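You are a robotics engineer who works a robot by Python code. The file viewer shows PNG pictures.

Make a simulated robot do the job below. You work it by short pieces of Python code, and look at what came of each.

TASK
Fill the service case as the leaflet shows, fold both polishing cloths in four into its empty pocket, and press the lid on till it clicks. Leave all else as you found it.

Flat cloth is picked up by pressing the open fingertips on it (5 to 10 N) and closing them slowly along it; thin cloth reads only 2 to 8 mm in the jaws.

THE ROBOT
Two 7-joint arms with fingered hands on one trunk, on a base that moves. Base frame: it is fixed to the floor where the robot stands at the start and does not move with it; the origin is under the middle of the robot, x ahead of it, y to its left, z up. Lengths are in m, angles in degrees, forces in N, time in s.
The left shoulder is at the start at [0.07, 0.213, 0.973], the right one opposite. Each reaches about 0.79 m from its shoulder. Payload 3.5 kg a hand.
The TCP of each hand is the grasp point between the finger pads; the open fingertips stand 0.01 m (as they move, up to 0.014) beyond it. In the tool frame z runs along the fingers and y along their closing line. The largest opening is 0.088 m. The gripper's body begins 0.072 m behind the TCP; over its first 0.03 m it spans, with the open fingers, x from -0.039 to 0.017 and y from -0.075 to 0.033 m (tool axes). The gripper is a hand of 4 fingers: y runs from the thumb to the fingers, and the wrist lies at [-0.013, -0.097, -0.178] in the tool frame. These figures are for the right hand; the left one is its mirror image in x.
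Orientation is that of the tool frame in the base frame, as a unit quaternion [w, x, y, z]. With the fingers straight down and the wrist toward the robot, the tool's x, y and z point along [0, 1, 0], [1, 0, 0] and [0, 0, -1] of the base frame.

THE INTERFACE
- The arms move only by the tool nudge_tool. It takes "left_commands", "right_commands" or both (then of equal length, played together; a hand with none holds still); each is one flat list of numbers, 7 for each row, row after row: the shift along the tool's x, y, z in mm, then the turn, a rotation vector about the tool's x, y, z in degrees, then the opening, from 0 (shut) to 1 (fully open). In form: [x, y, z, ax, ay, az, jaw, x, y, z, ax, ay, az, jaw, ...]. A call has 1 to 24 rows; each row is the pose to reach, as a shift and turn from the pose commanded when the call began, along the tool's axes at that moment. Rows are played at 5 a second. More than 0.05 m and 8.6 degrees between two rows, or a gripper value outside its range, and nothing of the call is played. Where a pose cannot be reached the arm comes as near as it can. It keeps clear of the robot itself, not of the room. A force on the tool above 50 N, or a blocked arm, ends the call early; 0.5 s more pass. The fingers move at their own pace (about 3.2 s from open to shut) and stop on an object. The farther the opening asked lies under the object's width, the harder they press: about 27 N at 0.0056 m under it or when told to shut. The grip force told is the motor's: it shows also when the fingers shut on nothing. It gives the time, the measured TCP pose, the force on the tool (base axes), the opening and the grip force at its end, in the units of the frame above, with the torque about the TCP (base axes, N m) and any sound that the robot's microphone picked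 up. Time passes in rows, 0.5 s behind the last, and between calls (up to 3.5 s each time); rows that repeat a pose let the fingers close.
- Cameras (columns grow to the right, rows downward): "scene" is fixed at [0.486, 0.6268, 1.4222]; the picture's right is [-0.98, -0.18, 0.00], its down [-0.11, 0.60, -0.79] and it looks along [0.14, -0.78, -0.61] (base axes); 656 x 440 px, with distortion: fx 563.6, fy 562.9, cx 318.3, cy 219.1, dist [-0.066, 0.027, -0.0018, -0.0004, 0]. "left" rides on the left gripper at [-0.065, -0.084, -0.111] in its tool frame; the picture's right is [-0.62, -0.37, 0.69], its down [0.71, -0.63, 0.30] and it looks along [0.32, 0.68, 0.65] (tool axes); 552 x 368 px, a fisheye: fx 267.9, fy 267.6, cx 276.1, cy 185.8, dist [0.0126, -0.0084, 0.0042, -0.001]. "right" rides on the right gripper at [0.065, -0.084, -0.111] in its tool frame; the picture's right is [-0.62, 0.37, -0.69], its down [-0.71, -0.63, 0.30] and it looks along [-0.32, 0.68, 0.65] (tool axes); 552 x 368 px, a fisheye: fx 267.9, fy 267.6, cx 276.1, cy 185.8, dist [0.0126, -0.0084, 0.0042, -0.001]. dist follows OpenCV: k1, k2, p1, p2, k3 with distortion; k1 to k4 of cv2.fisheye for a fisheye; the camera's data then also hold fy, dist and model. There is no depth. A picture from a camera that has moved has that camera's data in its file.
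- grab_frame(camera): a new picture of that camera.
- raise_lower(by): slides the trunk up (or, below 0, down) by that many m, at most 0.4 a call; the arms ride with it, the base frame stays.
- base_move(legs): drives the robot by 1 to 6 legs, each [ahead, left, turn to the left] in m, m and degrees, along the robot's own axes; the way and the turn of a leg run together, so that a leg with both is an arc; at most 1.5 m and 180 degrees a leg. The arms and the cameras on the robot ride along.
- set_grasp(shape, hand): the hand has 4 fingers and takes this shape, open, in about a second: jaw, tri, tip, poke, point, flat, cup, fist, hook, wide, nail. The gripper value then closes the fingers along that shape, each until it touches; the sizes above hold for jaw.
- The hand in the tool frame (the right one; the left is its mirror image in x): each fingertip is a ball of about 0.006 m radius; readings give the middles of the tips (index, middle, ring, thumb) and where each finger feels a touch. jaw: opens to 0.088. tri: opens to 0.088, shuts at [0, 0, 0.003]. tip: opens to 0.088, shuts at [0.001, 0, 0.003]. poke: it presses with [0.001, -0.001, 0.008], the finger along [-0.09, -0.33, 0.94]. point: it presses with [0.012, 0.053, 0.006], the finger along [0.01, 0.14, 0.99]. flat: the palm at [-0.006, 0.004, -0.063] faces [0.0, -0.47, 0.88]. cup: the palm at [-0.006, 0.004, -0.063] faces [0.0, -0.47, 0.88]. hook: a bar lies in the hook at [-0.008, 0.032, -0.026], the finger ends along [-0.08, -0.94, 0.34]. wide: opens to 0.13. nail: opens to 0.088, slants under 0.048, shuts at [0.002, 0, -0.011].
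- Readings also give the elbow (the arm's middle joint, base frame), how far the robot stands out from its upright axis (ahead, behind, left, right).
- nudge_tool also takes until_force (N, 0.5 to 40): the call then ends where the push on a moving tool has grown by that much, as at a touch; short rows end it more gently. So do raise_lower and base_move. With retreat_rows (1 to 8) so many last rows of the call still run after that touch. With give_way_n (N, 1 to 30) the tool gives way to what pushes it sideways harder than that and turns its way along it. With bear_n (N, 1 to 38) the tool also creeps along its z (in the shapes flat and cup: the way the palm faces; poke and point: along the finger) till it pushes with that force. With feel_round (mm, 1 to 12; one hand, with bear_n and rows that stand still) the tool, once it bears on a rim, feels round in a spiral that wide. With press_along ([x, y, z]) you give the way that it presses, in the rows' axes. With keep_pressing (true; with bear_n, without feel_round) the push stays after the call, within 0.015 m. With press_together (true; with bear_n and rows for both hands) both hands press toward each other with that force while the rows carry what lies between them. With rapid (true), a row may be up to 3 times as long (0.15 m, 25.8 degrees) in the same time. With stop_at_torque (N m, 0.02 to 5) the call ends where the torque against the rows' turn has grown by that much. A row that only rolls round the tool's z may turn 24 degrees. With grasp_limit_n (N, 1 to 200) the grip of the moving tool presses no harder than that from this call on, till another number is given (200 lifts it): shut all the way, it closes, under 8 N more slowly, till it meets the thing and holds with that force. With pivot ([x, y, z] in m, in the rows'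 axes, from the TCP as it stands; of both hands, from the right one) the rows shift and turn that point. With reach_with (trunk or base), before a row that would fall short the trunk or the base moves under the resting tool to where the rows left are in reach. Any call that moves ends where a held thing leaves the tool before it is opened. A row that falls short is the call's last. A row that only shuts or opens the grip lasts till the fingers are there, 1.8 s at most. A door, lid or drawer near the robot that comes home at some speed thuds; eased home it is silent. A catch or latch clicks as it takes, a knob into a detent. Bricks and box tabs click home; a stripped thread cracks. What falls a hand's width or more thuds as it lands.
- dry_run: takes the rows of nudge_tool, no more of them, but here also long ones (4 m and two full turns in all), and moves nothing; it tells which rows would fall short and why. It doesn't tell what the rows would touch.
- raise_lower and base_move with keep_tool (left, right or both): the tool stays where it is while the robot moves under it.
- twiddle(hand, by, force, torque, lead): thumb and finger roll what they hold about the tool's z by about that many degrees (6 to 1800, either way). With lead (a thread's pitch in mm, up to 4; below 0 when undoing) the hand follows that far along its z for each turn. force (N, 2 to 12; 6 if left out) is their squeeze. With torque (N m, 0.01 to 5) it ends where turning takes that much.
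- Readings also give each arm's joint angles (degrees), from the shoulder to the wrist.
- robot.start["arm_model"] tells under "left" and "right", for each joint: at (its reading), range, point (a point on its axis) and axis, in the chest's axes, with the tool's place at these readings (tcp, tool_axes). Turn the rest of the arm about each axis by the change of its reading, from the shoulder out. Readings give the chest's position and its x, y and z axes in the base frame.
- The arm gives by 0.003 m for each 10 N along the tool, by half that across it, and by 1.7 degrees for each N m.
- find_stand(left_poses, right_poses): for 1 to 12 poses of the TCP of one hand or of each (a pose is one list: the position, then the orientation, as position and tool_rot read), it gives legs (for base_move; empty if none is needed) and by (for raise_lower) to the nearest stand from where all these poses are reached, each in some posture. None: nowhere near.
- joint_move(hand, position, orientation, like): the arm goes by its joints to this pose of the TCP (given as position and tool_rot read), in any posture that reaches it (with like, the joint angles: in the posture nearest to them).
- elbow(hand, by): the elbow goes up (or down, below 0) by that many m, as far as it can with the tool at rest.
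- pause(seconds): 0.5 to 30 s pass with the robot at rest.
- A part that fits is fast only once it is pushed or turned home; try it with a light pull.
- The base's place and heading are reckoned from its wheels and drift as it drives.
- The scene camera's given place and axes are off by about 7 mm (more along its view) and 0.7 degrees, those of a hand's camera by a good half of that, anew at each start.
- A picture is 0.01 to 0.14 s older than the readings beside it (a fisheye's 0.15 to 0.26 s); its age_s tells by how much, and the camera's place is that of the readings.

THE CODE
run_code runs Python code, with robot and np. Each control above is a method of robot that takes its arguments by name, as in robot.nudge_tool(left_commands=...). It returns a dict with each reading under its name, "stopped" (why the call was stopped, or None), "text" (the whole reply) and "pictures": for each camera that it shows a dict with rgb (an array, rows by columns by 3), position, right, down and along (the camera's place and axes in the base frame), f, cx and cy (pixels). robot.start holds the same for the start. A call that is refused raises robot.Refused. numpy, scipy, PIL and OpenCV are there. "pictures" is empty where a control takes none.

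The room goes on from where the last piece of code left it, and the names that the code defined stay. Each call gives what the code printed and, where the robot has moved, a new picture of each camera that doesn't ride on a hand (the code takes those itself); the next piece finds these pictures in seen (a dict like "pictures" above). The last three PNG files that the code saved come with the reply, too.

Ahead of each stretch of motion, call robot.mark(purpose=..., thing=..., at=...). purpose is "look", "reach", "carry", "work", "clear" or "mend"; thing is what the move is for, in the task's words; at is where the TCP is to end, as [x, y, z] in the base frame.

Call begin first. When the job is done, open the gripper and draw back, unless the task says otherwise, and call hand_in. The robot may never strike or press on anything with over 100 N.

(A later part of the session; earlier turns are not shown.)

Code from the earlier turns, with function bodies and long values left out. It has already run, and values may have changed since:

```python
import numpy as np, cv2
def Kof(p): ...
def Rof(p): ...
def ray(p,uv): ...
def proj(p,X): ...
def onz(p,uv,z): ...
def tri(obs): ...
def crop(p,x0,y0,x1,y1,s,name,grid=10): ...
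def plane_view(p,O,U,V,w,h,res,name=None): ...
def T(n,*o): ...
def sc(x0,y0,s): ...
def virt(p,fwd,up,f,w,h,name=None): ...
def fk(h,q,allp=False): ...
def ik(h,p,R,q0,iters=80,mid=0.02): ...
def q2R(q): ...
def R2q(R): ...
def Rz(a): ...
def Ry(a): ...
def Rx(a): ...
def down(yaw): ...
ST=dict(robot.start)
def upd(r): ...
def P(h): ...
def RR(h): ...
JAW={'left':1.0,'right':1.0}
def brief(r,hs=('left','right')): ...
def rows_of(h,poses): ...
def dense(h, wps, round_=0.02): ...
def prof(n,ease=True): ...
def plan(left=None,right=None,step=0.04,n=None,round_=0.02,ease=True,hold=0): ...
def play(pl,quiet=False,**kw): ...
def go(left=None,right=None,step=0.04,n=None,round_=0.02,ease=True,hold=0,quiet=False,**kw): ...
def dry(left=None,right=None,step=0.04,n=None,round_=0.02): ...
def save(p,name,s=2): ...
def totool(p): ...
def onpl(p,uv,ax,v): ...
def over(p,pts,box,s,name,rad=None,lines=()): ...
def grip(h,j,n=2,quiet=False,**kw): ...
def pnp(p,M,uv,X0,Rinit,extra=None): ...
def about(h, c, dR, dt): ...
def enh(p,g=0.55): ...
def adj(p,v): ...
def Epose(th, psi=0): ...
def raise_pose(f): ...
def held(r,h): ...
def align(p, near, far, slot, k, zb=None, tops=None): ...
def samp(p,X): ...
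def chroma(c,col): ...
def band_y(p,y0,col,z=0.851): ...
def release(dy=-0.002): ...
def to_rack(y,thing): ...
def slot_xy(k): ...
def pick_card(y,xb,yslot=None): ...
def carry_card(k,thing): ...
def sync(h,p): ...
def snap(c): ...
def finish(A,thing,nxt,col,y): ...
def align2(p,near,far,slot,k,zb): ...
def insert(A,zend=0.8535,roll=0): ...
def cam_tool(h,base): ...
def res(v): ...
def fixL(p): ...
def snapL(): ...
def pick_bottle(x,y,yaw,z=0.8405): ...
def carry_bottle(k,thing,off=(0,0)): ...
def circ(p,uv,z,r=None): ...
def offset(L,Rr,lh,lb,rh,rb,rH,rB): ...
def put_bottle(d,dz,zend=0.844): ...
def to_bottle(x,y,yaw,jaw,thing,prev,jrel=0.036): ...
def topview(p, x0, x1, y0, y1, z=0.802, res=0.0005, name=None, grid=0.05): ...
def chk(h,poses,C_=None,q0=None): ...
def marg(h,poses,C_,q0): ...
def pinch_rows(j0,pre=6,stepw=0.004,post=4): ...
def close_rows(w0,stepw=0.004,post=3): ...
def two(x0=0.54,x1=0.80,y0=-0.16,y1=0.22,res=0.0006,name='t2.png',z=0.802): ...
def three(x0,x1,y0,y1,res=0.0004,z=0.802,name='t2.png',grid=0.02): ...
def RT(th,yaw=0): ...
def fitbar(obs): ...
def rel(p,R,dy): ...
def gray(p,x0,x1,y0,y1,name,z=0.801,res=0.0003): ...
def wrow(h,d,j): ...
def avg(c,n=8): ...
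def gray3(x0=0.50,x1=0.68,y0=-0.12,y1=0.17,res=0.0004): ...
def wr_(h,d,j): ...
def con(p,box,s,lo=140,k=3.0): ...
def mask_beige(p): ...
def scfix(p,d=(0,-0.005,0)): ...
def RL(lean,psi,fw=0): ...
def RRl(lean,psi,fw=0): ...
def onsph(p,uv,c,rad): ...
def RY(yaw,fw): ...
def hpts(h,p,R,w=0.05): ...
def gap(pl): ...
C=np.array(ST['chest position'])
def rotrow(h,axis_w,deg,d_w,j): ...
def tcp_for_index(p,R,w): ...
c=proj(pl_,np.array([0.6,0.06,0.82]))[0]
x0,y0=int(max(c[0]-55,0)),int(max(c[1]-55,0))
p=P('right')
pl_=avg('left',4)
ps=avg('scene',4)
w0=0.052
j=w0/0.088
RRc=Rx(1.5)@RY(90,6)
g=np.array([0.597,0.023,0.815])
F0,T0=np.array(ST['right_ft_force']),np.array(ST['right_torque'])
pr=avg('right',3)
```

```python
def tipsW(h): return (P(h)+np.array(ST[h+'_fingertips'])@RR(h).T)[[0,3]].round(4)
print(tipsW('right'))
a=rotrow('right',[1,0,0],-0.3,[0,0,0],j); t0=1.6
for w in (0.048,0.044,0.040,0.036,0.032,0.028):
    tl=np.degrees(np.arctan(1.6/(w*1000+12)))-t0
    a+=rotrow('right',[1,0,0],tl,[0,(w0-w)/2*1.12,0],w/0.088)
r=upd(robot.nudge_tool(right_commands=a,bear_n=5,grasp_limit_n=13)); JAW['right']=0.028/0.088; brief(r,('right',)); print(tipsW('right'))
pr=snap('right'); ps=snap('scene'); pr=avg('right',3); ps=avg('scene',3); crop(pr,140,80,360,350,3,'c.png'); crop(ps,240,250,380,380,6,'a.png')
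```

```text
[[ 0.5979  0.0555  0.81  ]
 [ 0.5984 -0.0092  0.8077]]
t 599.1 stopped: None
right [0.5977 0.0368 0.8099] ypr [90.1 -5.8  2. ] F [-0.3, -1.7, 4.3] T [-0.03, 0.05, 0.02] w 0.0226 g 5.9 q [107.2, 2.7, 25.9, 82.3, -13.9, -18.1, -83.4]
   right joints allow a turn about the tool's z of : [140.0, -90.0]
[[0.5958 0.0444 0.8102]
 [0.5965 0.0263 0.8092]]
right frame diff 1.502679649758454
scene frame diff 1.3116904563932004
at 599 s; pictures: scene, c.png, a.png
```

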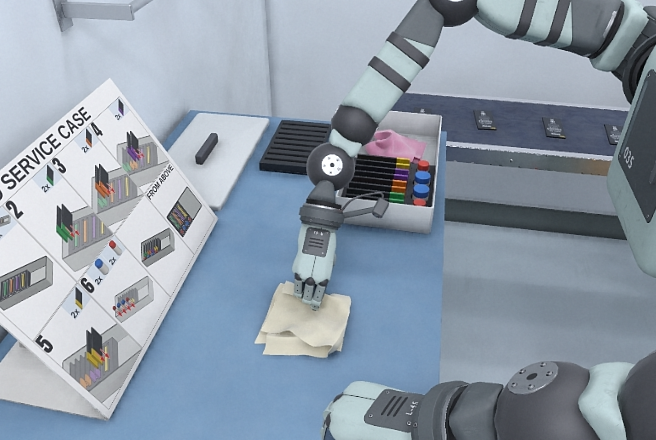

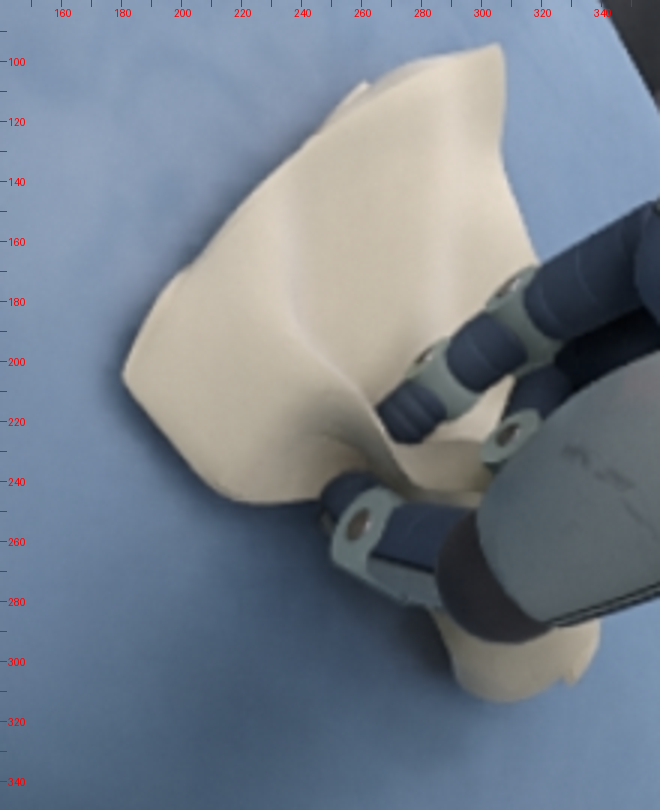

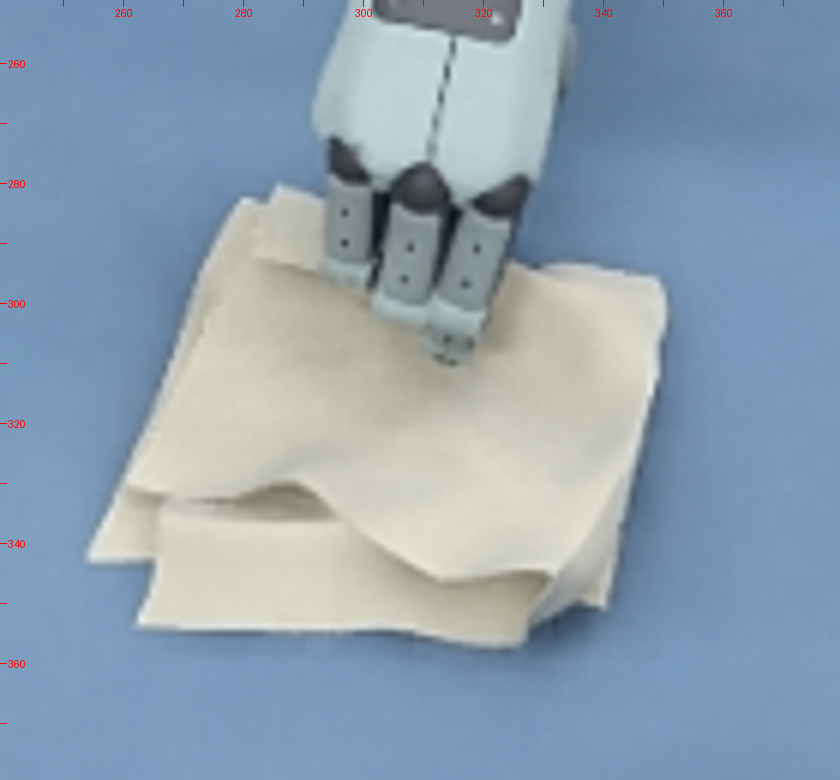

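```python
a=rotrow('right',[1,0,0],0.5,[0,0.003,0],0.018/0.088)+rotrow('right',[1,0,0],1.5,[0,0.006,0],0.0)*3
r=upd(robot.nudge_tool(right_commands=a,bear_n=4.5,grasp_limit_n=11)); JAW['right']=0.0; brief(r,('right',)); print(tipsW('right'))
robot.mark(purpose='carry',thing='beige polishing cloth, folded',at=[0.50,-0.47,0.85])
p=P('right')
if ST['right_width']>0.004:
    r=go(right=[(p+np.array([0,0.003,0.02]),None,0.0),(p+np.array([0,0.016,0.05]),RY(90,6),0.0)],step=0.014,hold=1)
pr=snap('right'); pl_=snap('left'); ps=snap('scene'); pr=avg('right',3); pl_=avg('left',3); ps=avg('scene',3); crop(pr,140,80,360,350,3,'c.png'); crop(ps,240,250,380,380,6,'a.png'); crop(pl_,365,0,475,110,8,'b.png')
```

```text
t 601.1 stopped: None
right [0.5979 0.043  0.8131] ypr [90.2 -6.2  3.6] F [-0.4, -1.2, 4.9] T [-0.04, 0.04, 0.01] w 0.0 g 4.2 q [107.0, 3.0, 26.4, 82.2, -14.8, -17.7, -83.4]
   left_mean force : [0.05, 0.24, 0.09]
   right_mean force : [-0.49, -2.62, 6.2]
   right_touch : [None, None, None, [0.0034, -0.0165, 0.0112]]
   right joints allow a turn about the tool's z of : [140.0, -90.0]
[[0.5972 0.0466 0.8092]
 [0.5982 0.031  0.8101]]
right frame diff 7.538754003885738
left frame diff 14.203840448435203
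scene frame diff 1.1485656873614192
at 601 s; pictures: scene, c.png, a.png, b.png
```

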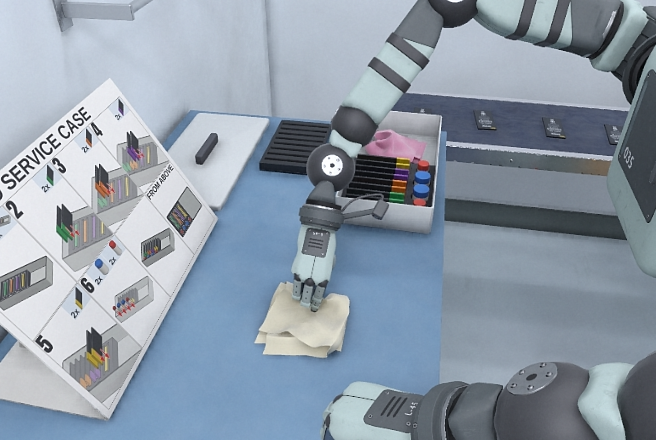

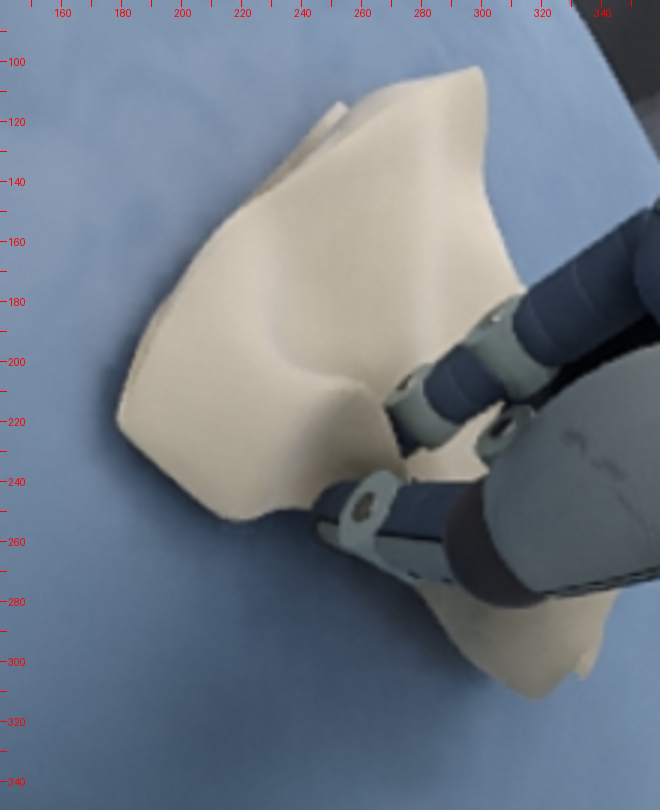

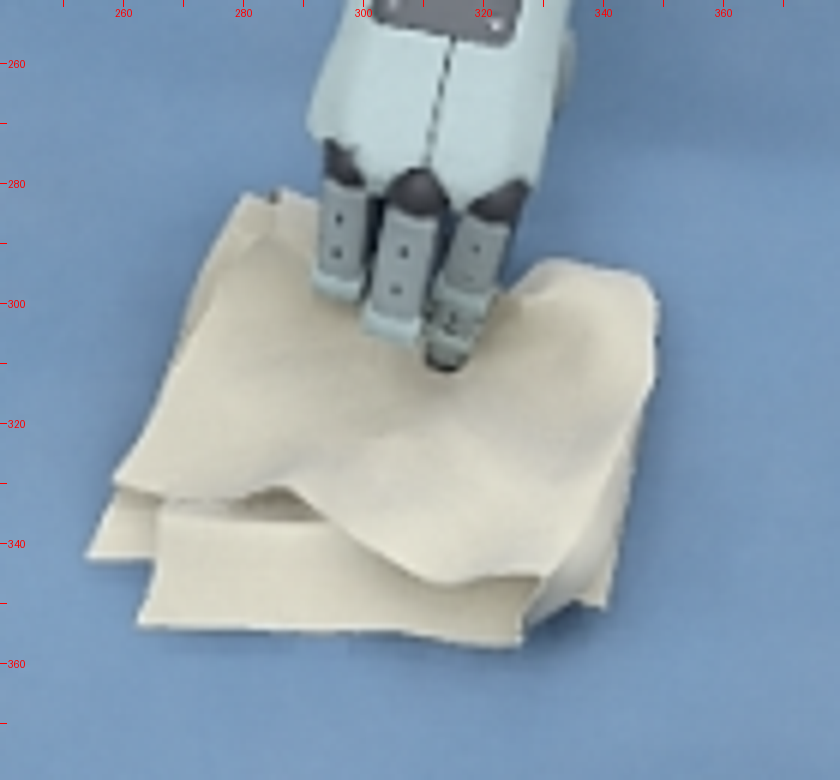

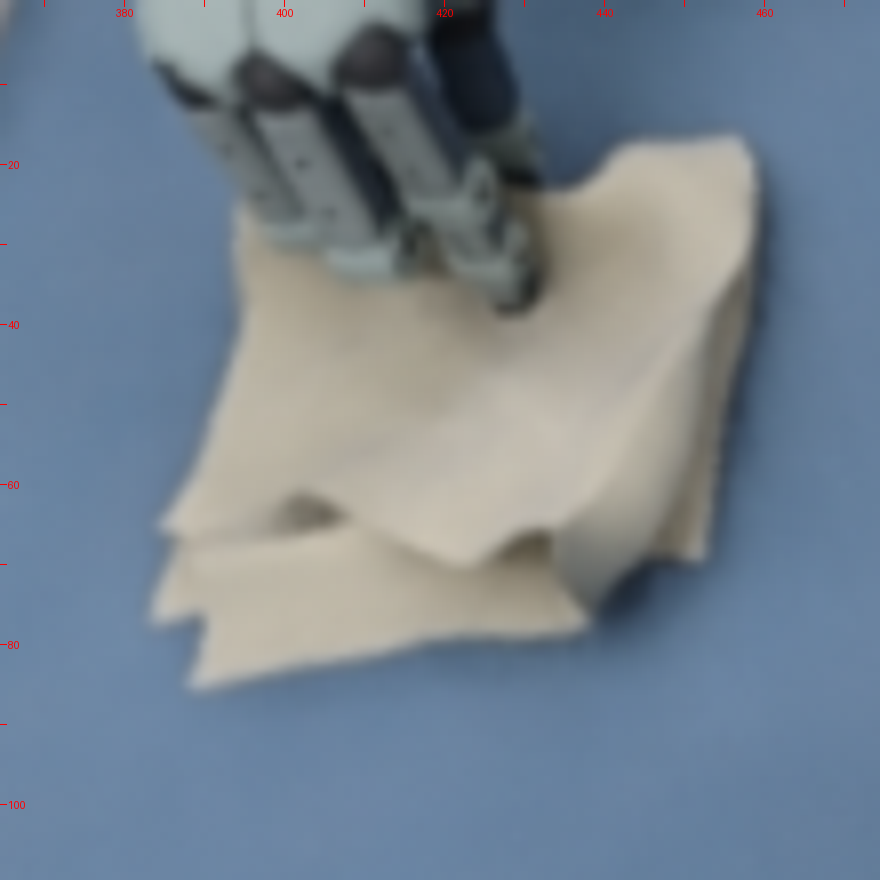

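```python
p=P('right')
r=go(right=[(p+np.array([0,0.003,0.02]),None,0.0),(p+np.array([0,0.014,0.05]),RY(90,6),0.0)],step=0.012,hold=1,grasp_limit_n=11); print(tipsW('right'))
pr=snap('right'); pl_=snap('left'); ps=snap('scene'); pr=avg('right',3); pl_=avg('left',3); ps=avg('scene',3); crop(pr,140,80,360,350,3,'c.png'); crop(ps,240,250,380,380,6,'a.png'); crop(pl_,365,0,475,110,8,'b.png')
```

```text
t 602.9 stopped: None
right [0.5983 0.0564 0.862 ] ypr [89.8 -6.   0.3] F [0.3, -0.3, 0.4] T [-0.01, 0.03, 0.0] w 0.0 g 10.7 q [115.2, 0.6, 28.4, 84.9, -10.8, -20.5, -77.6]
   right joints allow a turn about the tool's z of : [110.0, -80.0]
[[0.5964 0.0593 0.8588]
 [0.6007 0.0464 0.8591]]
right frame diff 3.0662216446124764
left frame diff 8.656382915879018
scene frame diff 1.1497470898004434
at 603 s; pictures: scene, c.png, a.png, b.png
```

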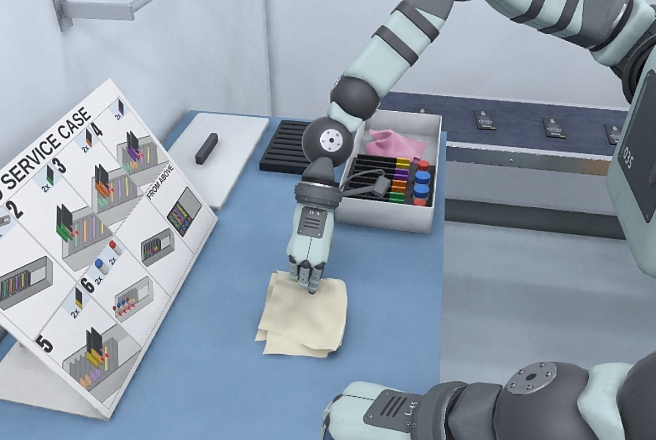

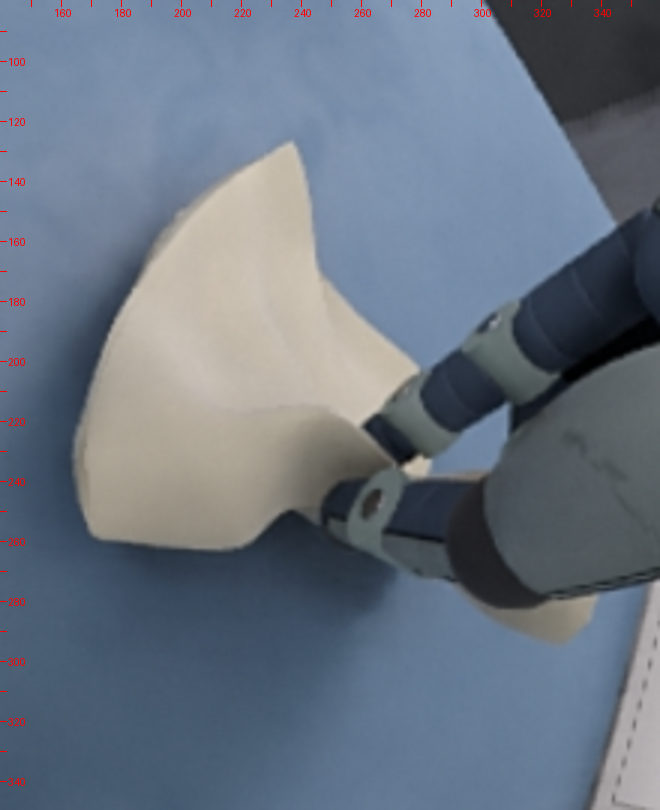

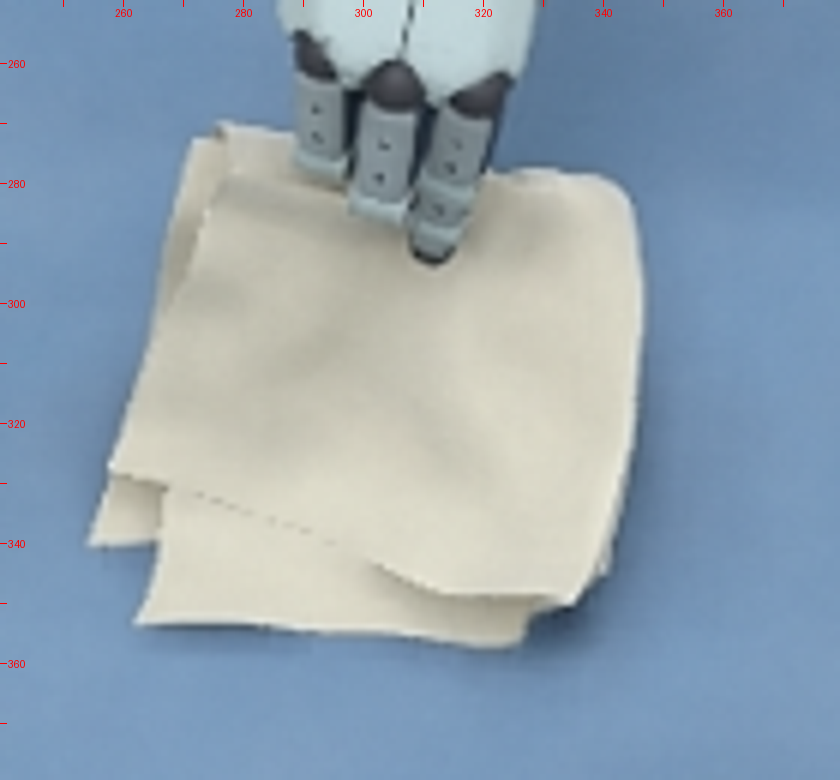

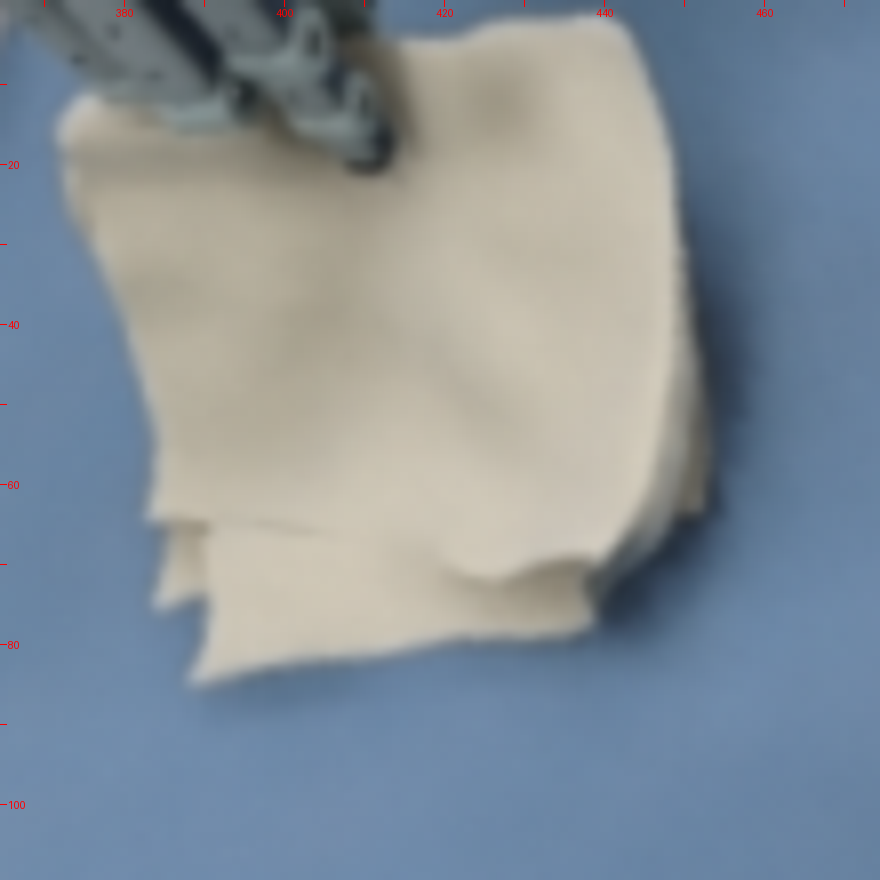

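```python
Rc=RY(89,4)
path=[((0.596,0.085,0.905),RY(90,6),0.0),((0.59,0.085,0.965),RY(90,6),0.0),((0.55,-0.10,1.0),Rc,0.0),((0.50,-0.33,1.0),Rc,0.0),((0.499,-0.365,0.975),Rc,0.0)]
pl=plan(right=path,step=0.03,round_=0.03,hold=1); print(len(pl['right']),marg('right',[(p,R) for p,R,_ in pl['right']]+[((0.499,-0.475,0.85),Rc)],C,ST['right_joint angles']))
r=play(pl)
pr=snap('right'); ps=snap('scene'); pr=avg('right',3); ps=avg('scene',3); save(pr,'c.png'); crop(ps,320,60,470,240,5,'a.png')
```

```text
23 (np.float64(10.1), (21, 0), 5)
t 607.9 stopped: None
right [ 0.4997 -0.3659  0.9737] ypr [89.1 -4.  -0. ] F [0.4, -0.3, 0.9] T [-0.04, 0.04, 0.01] w 0.0 g 10.8 q [156.4, 42.0, -19.3, 97.3, -11.9, -60.8, -115.3]
   right joints allow a turn about the tool's z of : [340.0, -100.0]
right frame diff 5.1074649495904225
scene frame diff 1.234556310051737
at 608 s; pictures: scene, c.png, a.png
```

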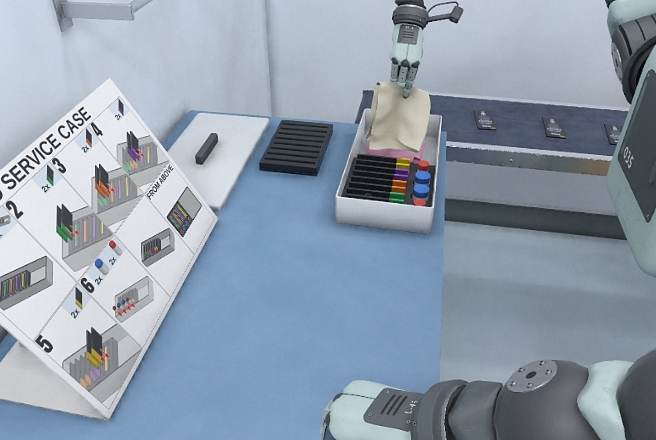

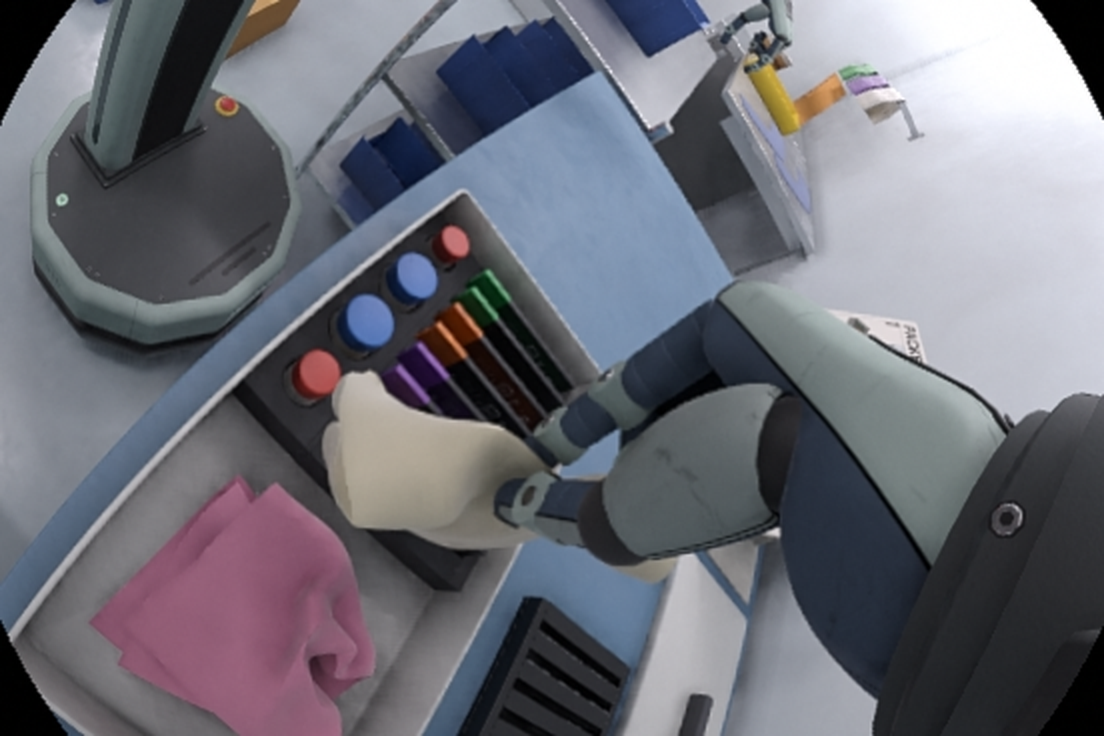

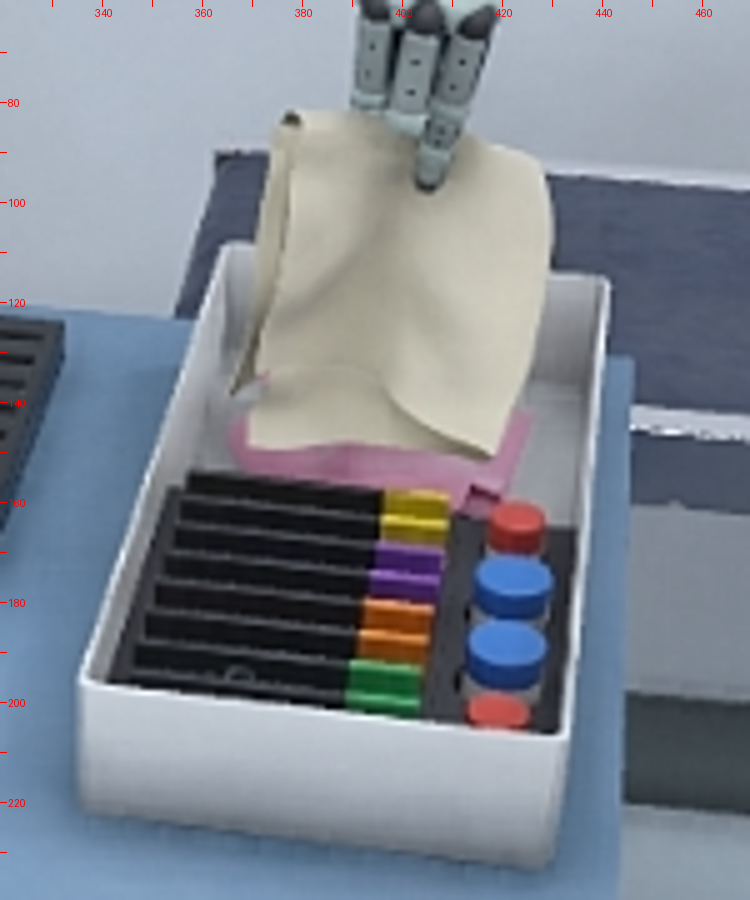

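```python
crop(pr,0,150,290,368,4,'c.png')
print('near rim',[onz(pr,uv,0.86).round(3) for uv in [(7,318),(60,247),(118,186),(232,95)]])
print('right rim',[onz(pr,uv,0.86).round(3) for uv in [(12,330),(42,366)]])
print('far rim',[onz(pr,uv,0.86).round(3) for uv in [(213,367),(255,282)]])
print('foam edge',[onz(pr,uv,0.8325).round(3) for uv in [(122,190),(160,232),(232,283)]])
print('pink',[onz(pr,uv,0.812).round(3) for uv in [(46,312),(60,331),(120,238),(138,242),(187,335),(170,366)]])
```

```text
near rim [array([[ 0.423, -0.503,  0.86 ]]), array([[ 0.423, -0.433,  0.86 ]]), array([[ 0.424, -0.363,  0.86 ]]), array([[ 0.433, -0.171,  0.86 ]])]
right rim [array([[ 0.431, -0.508,  0.86 ]]), array([[ 0.463, -0.516,  0.86 ]])]
far rim [array([[ 0.595, -0.438,  0.86 ]]), array([[ 0.594, -0.335,  0.86 ]])]
foam edge [array([[ 0.43 , -0.352,  0.832]]), array([[ 0.485, -0.354,  0.832]]), array([[ 0.586, -0.342,  0.832]])]
pink [array([[ 0.448, -0.485,  0.812]]), array([[ 0.468, -0.491,  0.812]]), array([[ 0.461, -0.382,  0.812]]), array([[ 0.478, -0.371,  0.812]]), array([[ 0.581, -0.418,  0.812]]), array([[ 0.581, -0.459,  0.812]])]
at 608 s; pictures: c.png
```

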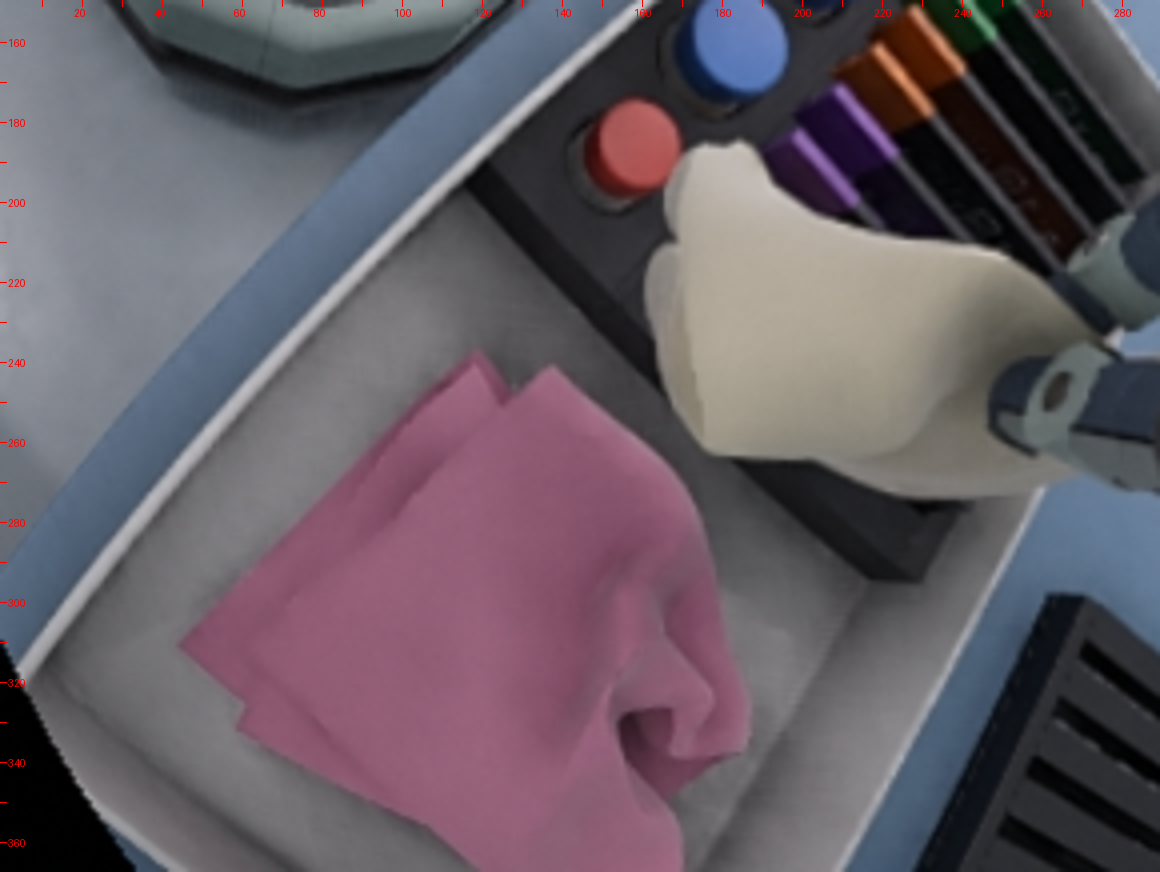

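```python
robot.mark(purpose='carry',thing='beige polishing cloth, folded',at=[0.496,-0.46,0.848])
path=[((0.498,-0.372,0.94),Rc,0.0),((0.497,-0.40,0.905),Rc,0.0),((0.497,-0.435,0.872),Rc,0.0),((0.496,-0.458,0.85),Rc,0.0)]
r=go(right=path,step=0.014,hold=1)
pr=snap('right'); ps=snap('scene'); pr=avg('right',3); ps=avg('scene',3); save(pr,'c.png'); crop(ps,340,70,460,190,7,'a.png')
```

```text
t 611.7 stopped: None
right [ 0.4968 -0.456   0.8503] ypr [89.  -4.   0.4] F [0.2, -0.3, 0.8] T [-0.02, 0.02, 0.0] w 0.0 g 11.8 q [128.3, 54.3, -12.5, 74.0, -18.7, -64.1, -124.2]
   right joints allow a turn about the tool's z of : [360.0, -100.0]
right frame diff 3.7683391094307916
scene frame diff 1.1489721914264597
at 612 s; pictures: scene, c.png, a.png
```

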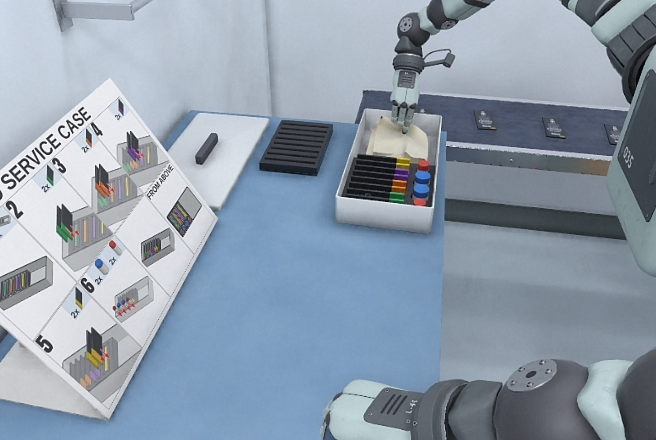

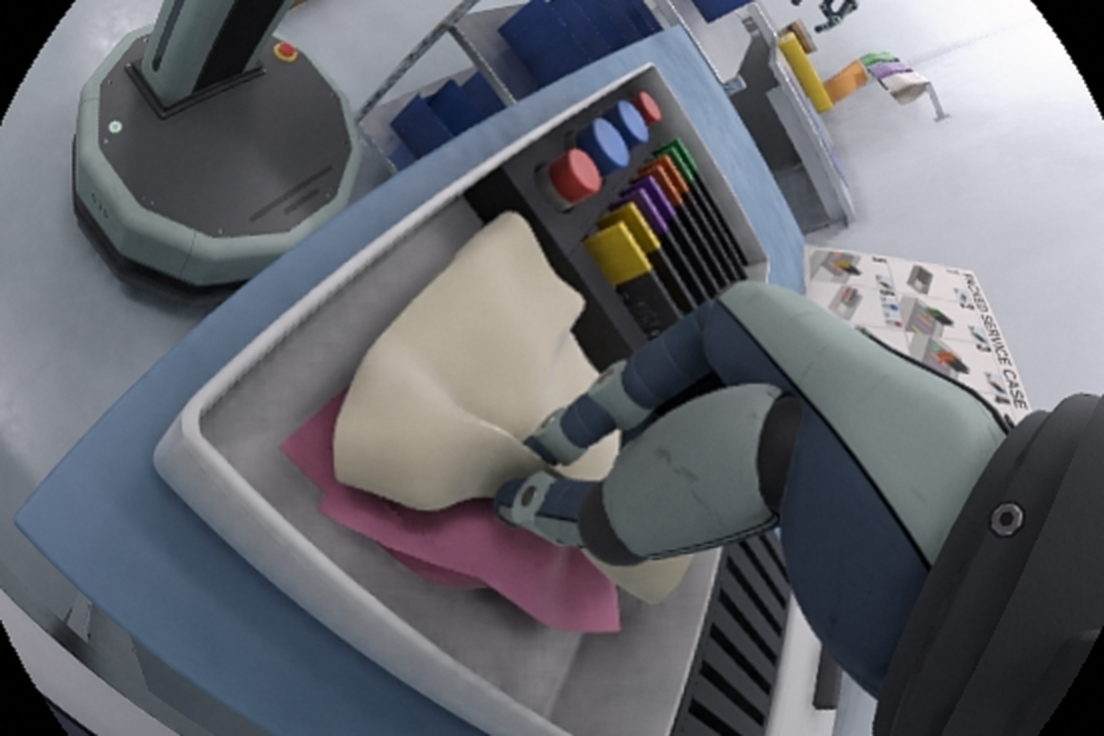

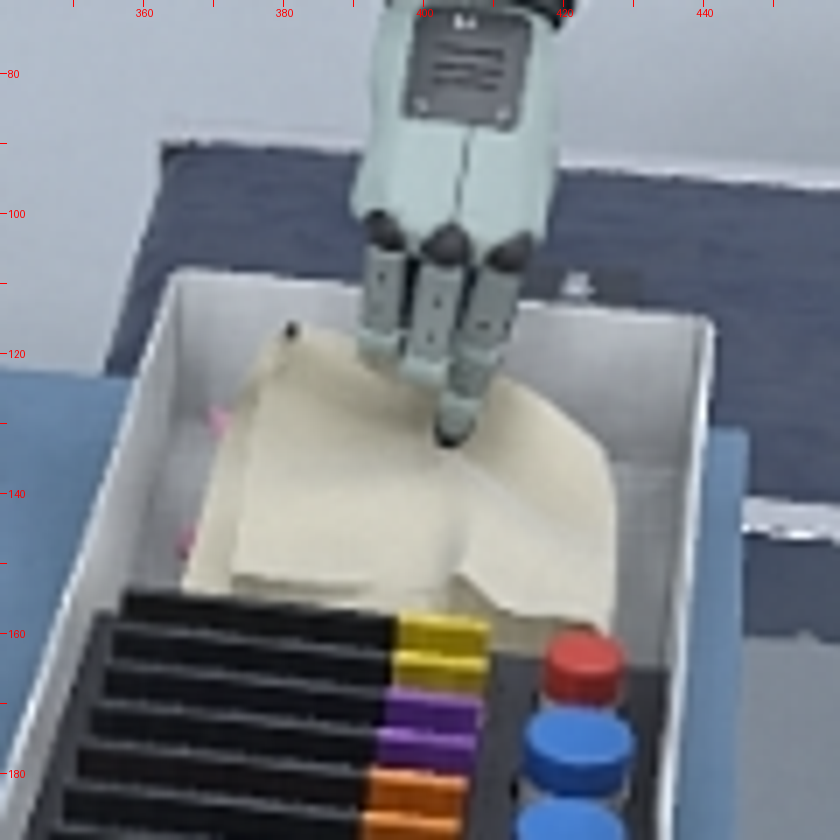

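```python
r=go(right=[((0.496,-0.464,0.834),Rc,0.0)],n=2,quiet=True); print(ST['right_ft_force'])
p=P('right')
robot.mark(purpose='clear',thing='beige polishing cloth',at=[0.505,-0.43,0.93])
r=go(right=[(p+np.array([0,-0.003,0.002]),None,0.22)],n=3,hold=1,quiet=True); print(ST['right_ft_force'],ST['right_width'])
r=go(right=[(p+np.array([0,-0.003,0.05]),None,0.25),((0.505,-0.43,0.93),Rc,0.25)],step=0.02,hold=2)
pr=snap('right'); ps=snap('scene'); pr=avg('right',4); ps=avg('scene',4); save(pr,'c.png'); crop(ps,340,70,460,190,7,'a.png')
```

```text
[0.4, -0.3, 1.5]
[0.2, -0.4, 0.9] 0.0204
t 615.9 stopped: None
right [ 0.505 -0.429  0.93 ] ypr [89. -4. -0.] F [0.4, -0.4, 0.7] T [0.0, 0.03, 0.01] w 0.0237 g 0.1 q [144.9, 47.8, -19.9, 83.1, -17.7, -65.8, -118.4]
   left_mean force : [0.0, 0.26, 0.06]
   right_mean force : [0.27, -0.24, 0.82]
   right joints allow a turn about the tool's z of : [350.0, -100.0]
right frame diff 1.195150047258979
scene frame diff 1.1514123706577974
at 616 s; pictures: scene, c.png, a.png
```

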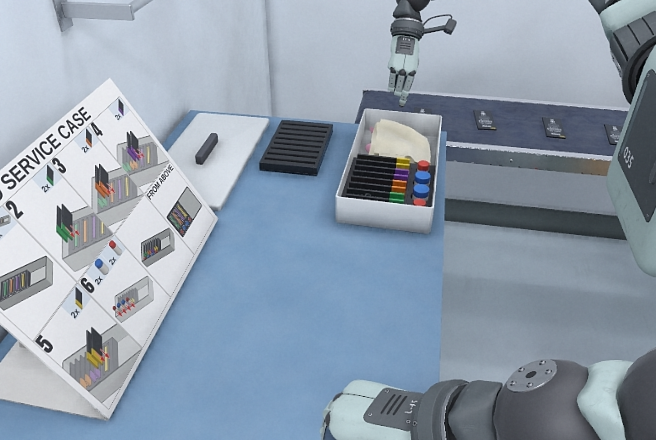

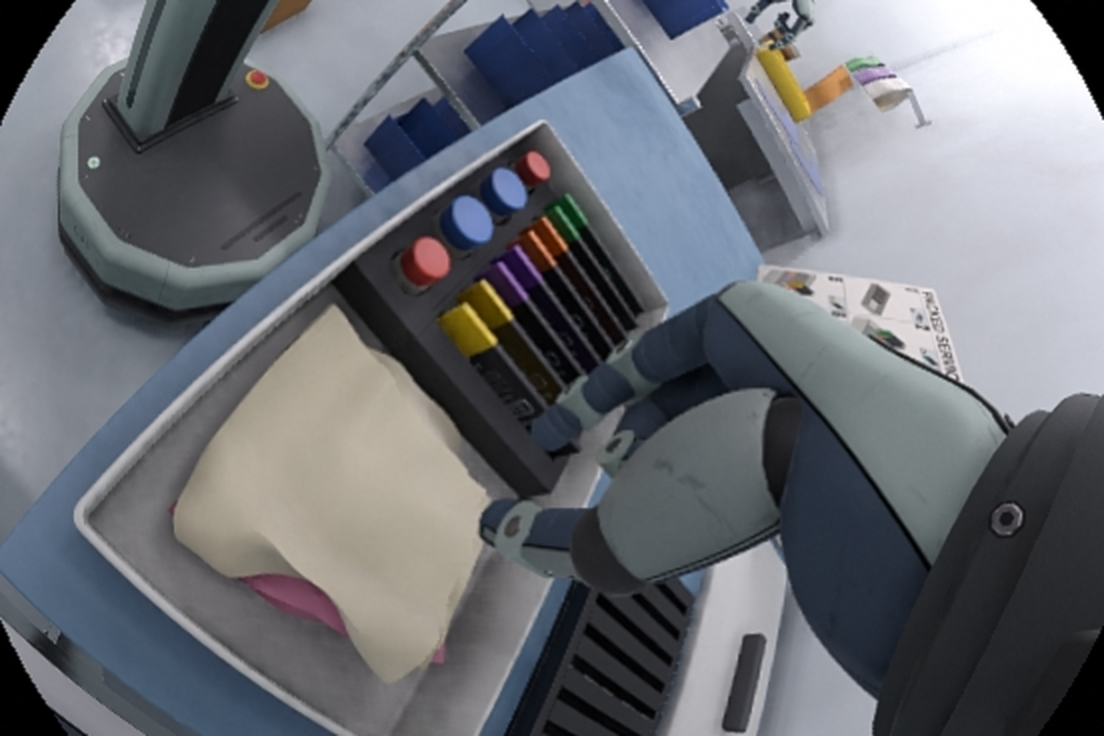

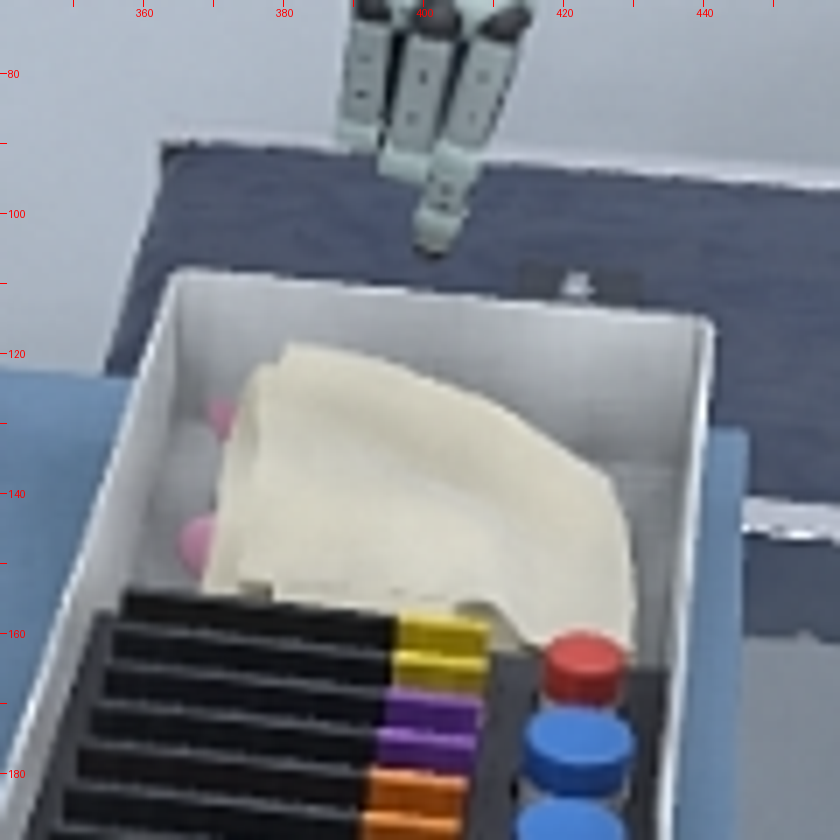

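```python
S=scfix(ps,(0,-0.007,0))
print('scene rim corners',[onz(S,uv,0.86).round(3) for uv in [(364,108),(441.5,114.5)]], 'right cam',onz(pr,(37,257),0.86).round(3))
print('fold far',tri([(S,(381,119)),(pr,(195,341))]))
print('centre corner',tri([(S,(427,139)),(pr,(88,262))]))
print('ridge',tri([(S,(410,127)),(pr,(140,279))]))
crop(pr,70,140,290,360,4,'c.png')
```

```text
scene rim corners [array([[ 0.588, -0.512,  0.86 ]]), array([[ 0.419, -0.512,  0.86 ]])] right cam [[ 0.422 -0.514  0.86 ]]
fold far (array([ 0.5478, -0.4911,  0.8479]), [array([-0.1, -0.1]), array([-0.3, -0.2])])
centre corner (array([ 0.448 , -0.4885,  0.8107]), [array([-1.9, -0.4]), array([-3.7, -4.1])])
ridge (array([ 0.4845, -0.4761,  0.8427]), [array([-0.5, -0.2]), array([-1.2, -1.2])])
at 616 s; pictures: c.png
```

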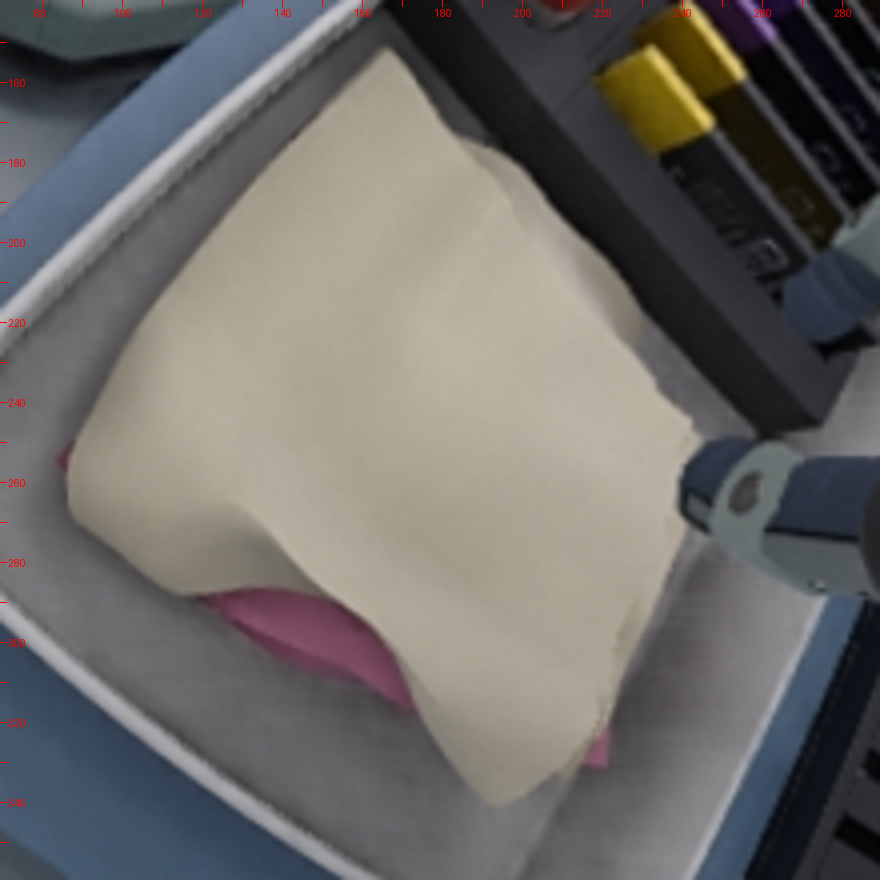

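```python
robot.mark(purpose='reach',thing='lid',at=[0.56,-0.36,0.96])
pl=plan(right=[((0.53,-0.40,0.955),RY(50,5),0.5),((0.56,-0.36,0.96),RY(0,5),0.7)],step=0.045,hold=1)
print(len(pl['right']),marg('right',[(p,R) for p,R,_ in pl['right']],C,ST['right_joint angles']))
r=play(pl)
pr=snap('right'); ps=snap('scene'); pr=avg('right',6); ps=avg('scene',4); save(pr,'b.png')
c=proj(pr,np.array([0.55,-0.40,0.83]))[0]; print(c); x0,y0=int(max(c[0]-110,0)),int(max(c[1]-110,0)); crop(pr,x0,y0,min(x0+220,552),min(y0+220,368),4,'c.png')
```

```text
15 (np.float64(24.3), (14, 3), 3)
t 619.6 stopped: None
right [ 0.5609 -0.3601  0.9602] ypr [ 0.2 -5.4 -0.1] F [0.4, -0.2, 0.8] T [0.01, 0.1, 0.01] w 0.0611 g 0.1 q [160.4, 32.6, -20.0, 121.2, -4.0, 7.8, -38.6]
   right joints allow a turn about the tool's z of : [230.0, -210.0]
right frame diff 11.461767814009661
scene frame diff 1.151407751293422
[193.3209 300.0349]
at 620 s; pictures: scene, b.png, c.png
```

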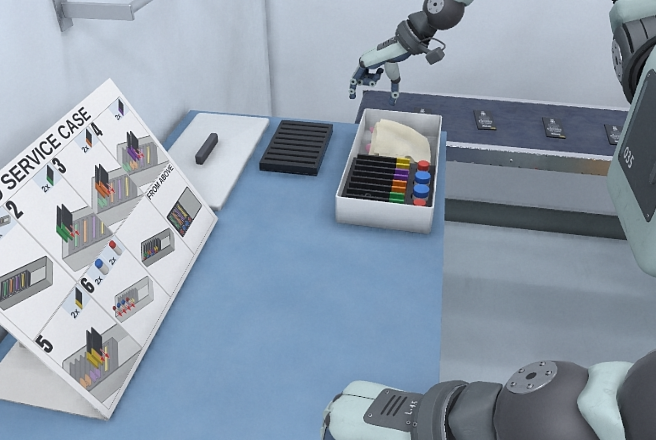

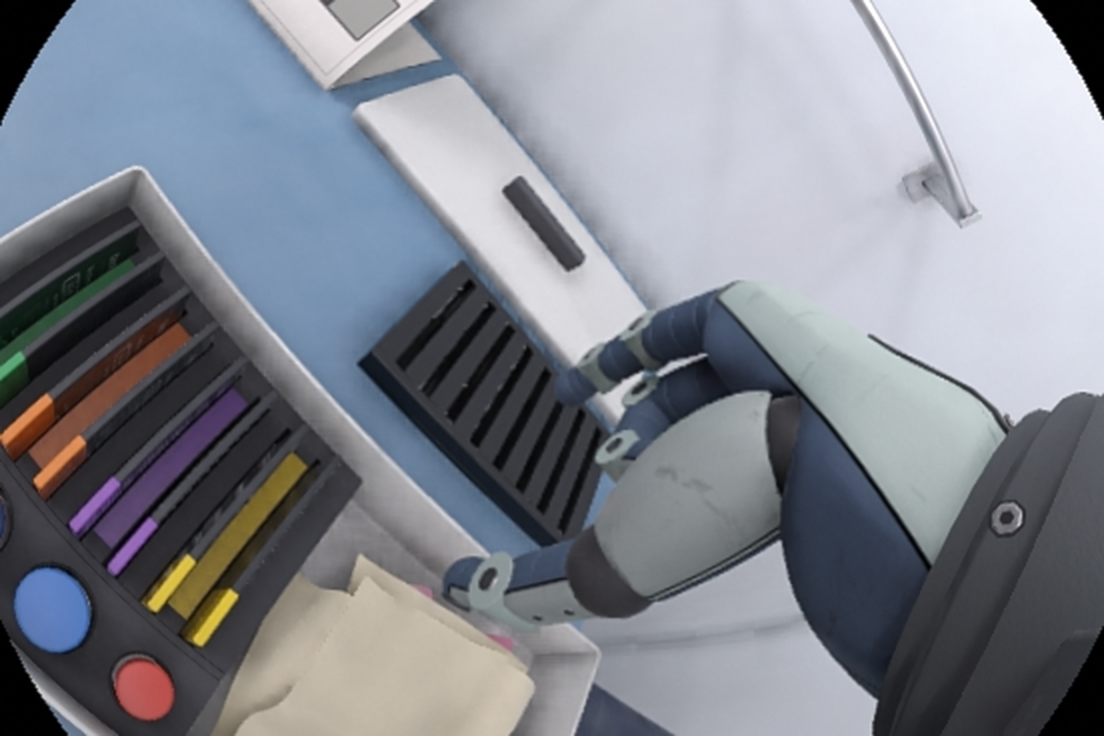

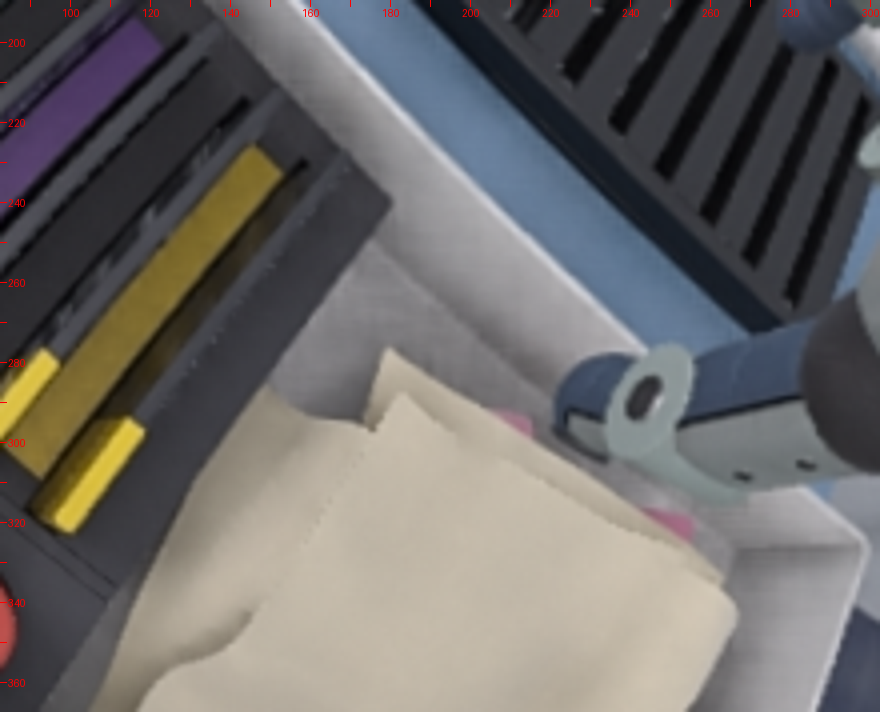

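```python
S=scfix(ps,(0,-0.007,0))
for k,uv in {'A':(179.5,276),'D':(183,288),'B':(149,286)}.items(): print(k,[onz(pr,uv,z).round(3)[0] for z in (0.81,0.825,0.84)])
print('D',tri([(S,(374.5,152.5)),(pr,(183,288))]))
crop(pr,160,20,340,220,5,'c.png'); crop(ps,160,100,290,230,7,'a.png')
```

```text
A [array([ 0.569, -0.382,  0.81 ]), array([ 0.563, -0.377,  0.825]), array([ 0.557, -0.372,  0.84 ])]
D [array([ 0.561, -0.392,  0.81 ]), array([ 0.555, -0.387,  0.825]), array([ 0.549, -0.381,  0.84 ])]
B [array([ 0.539, -0.362,  0.81 ]), array([ 0.535, -0.358,  0.825]), array([ 0.53 , -0.354,  0.84 ])]
D (array([ 0.5521, -0.3852,  0.8262]), [array([-1. , -0.6]), array([-1.9,  1.6])])
at 620 s; pictures: c.png, a.png
```

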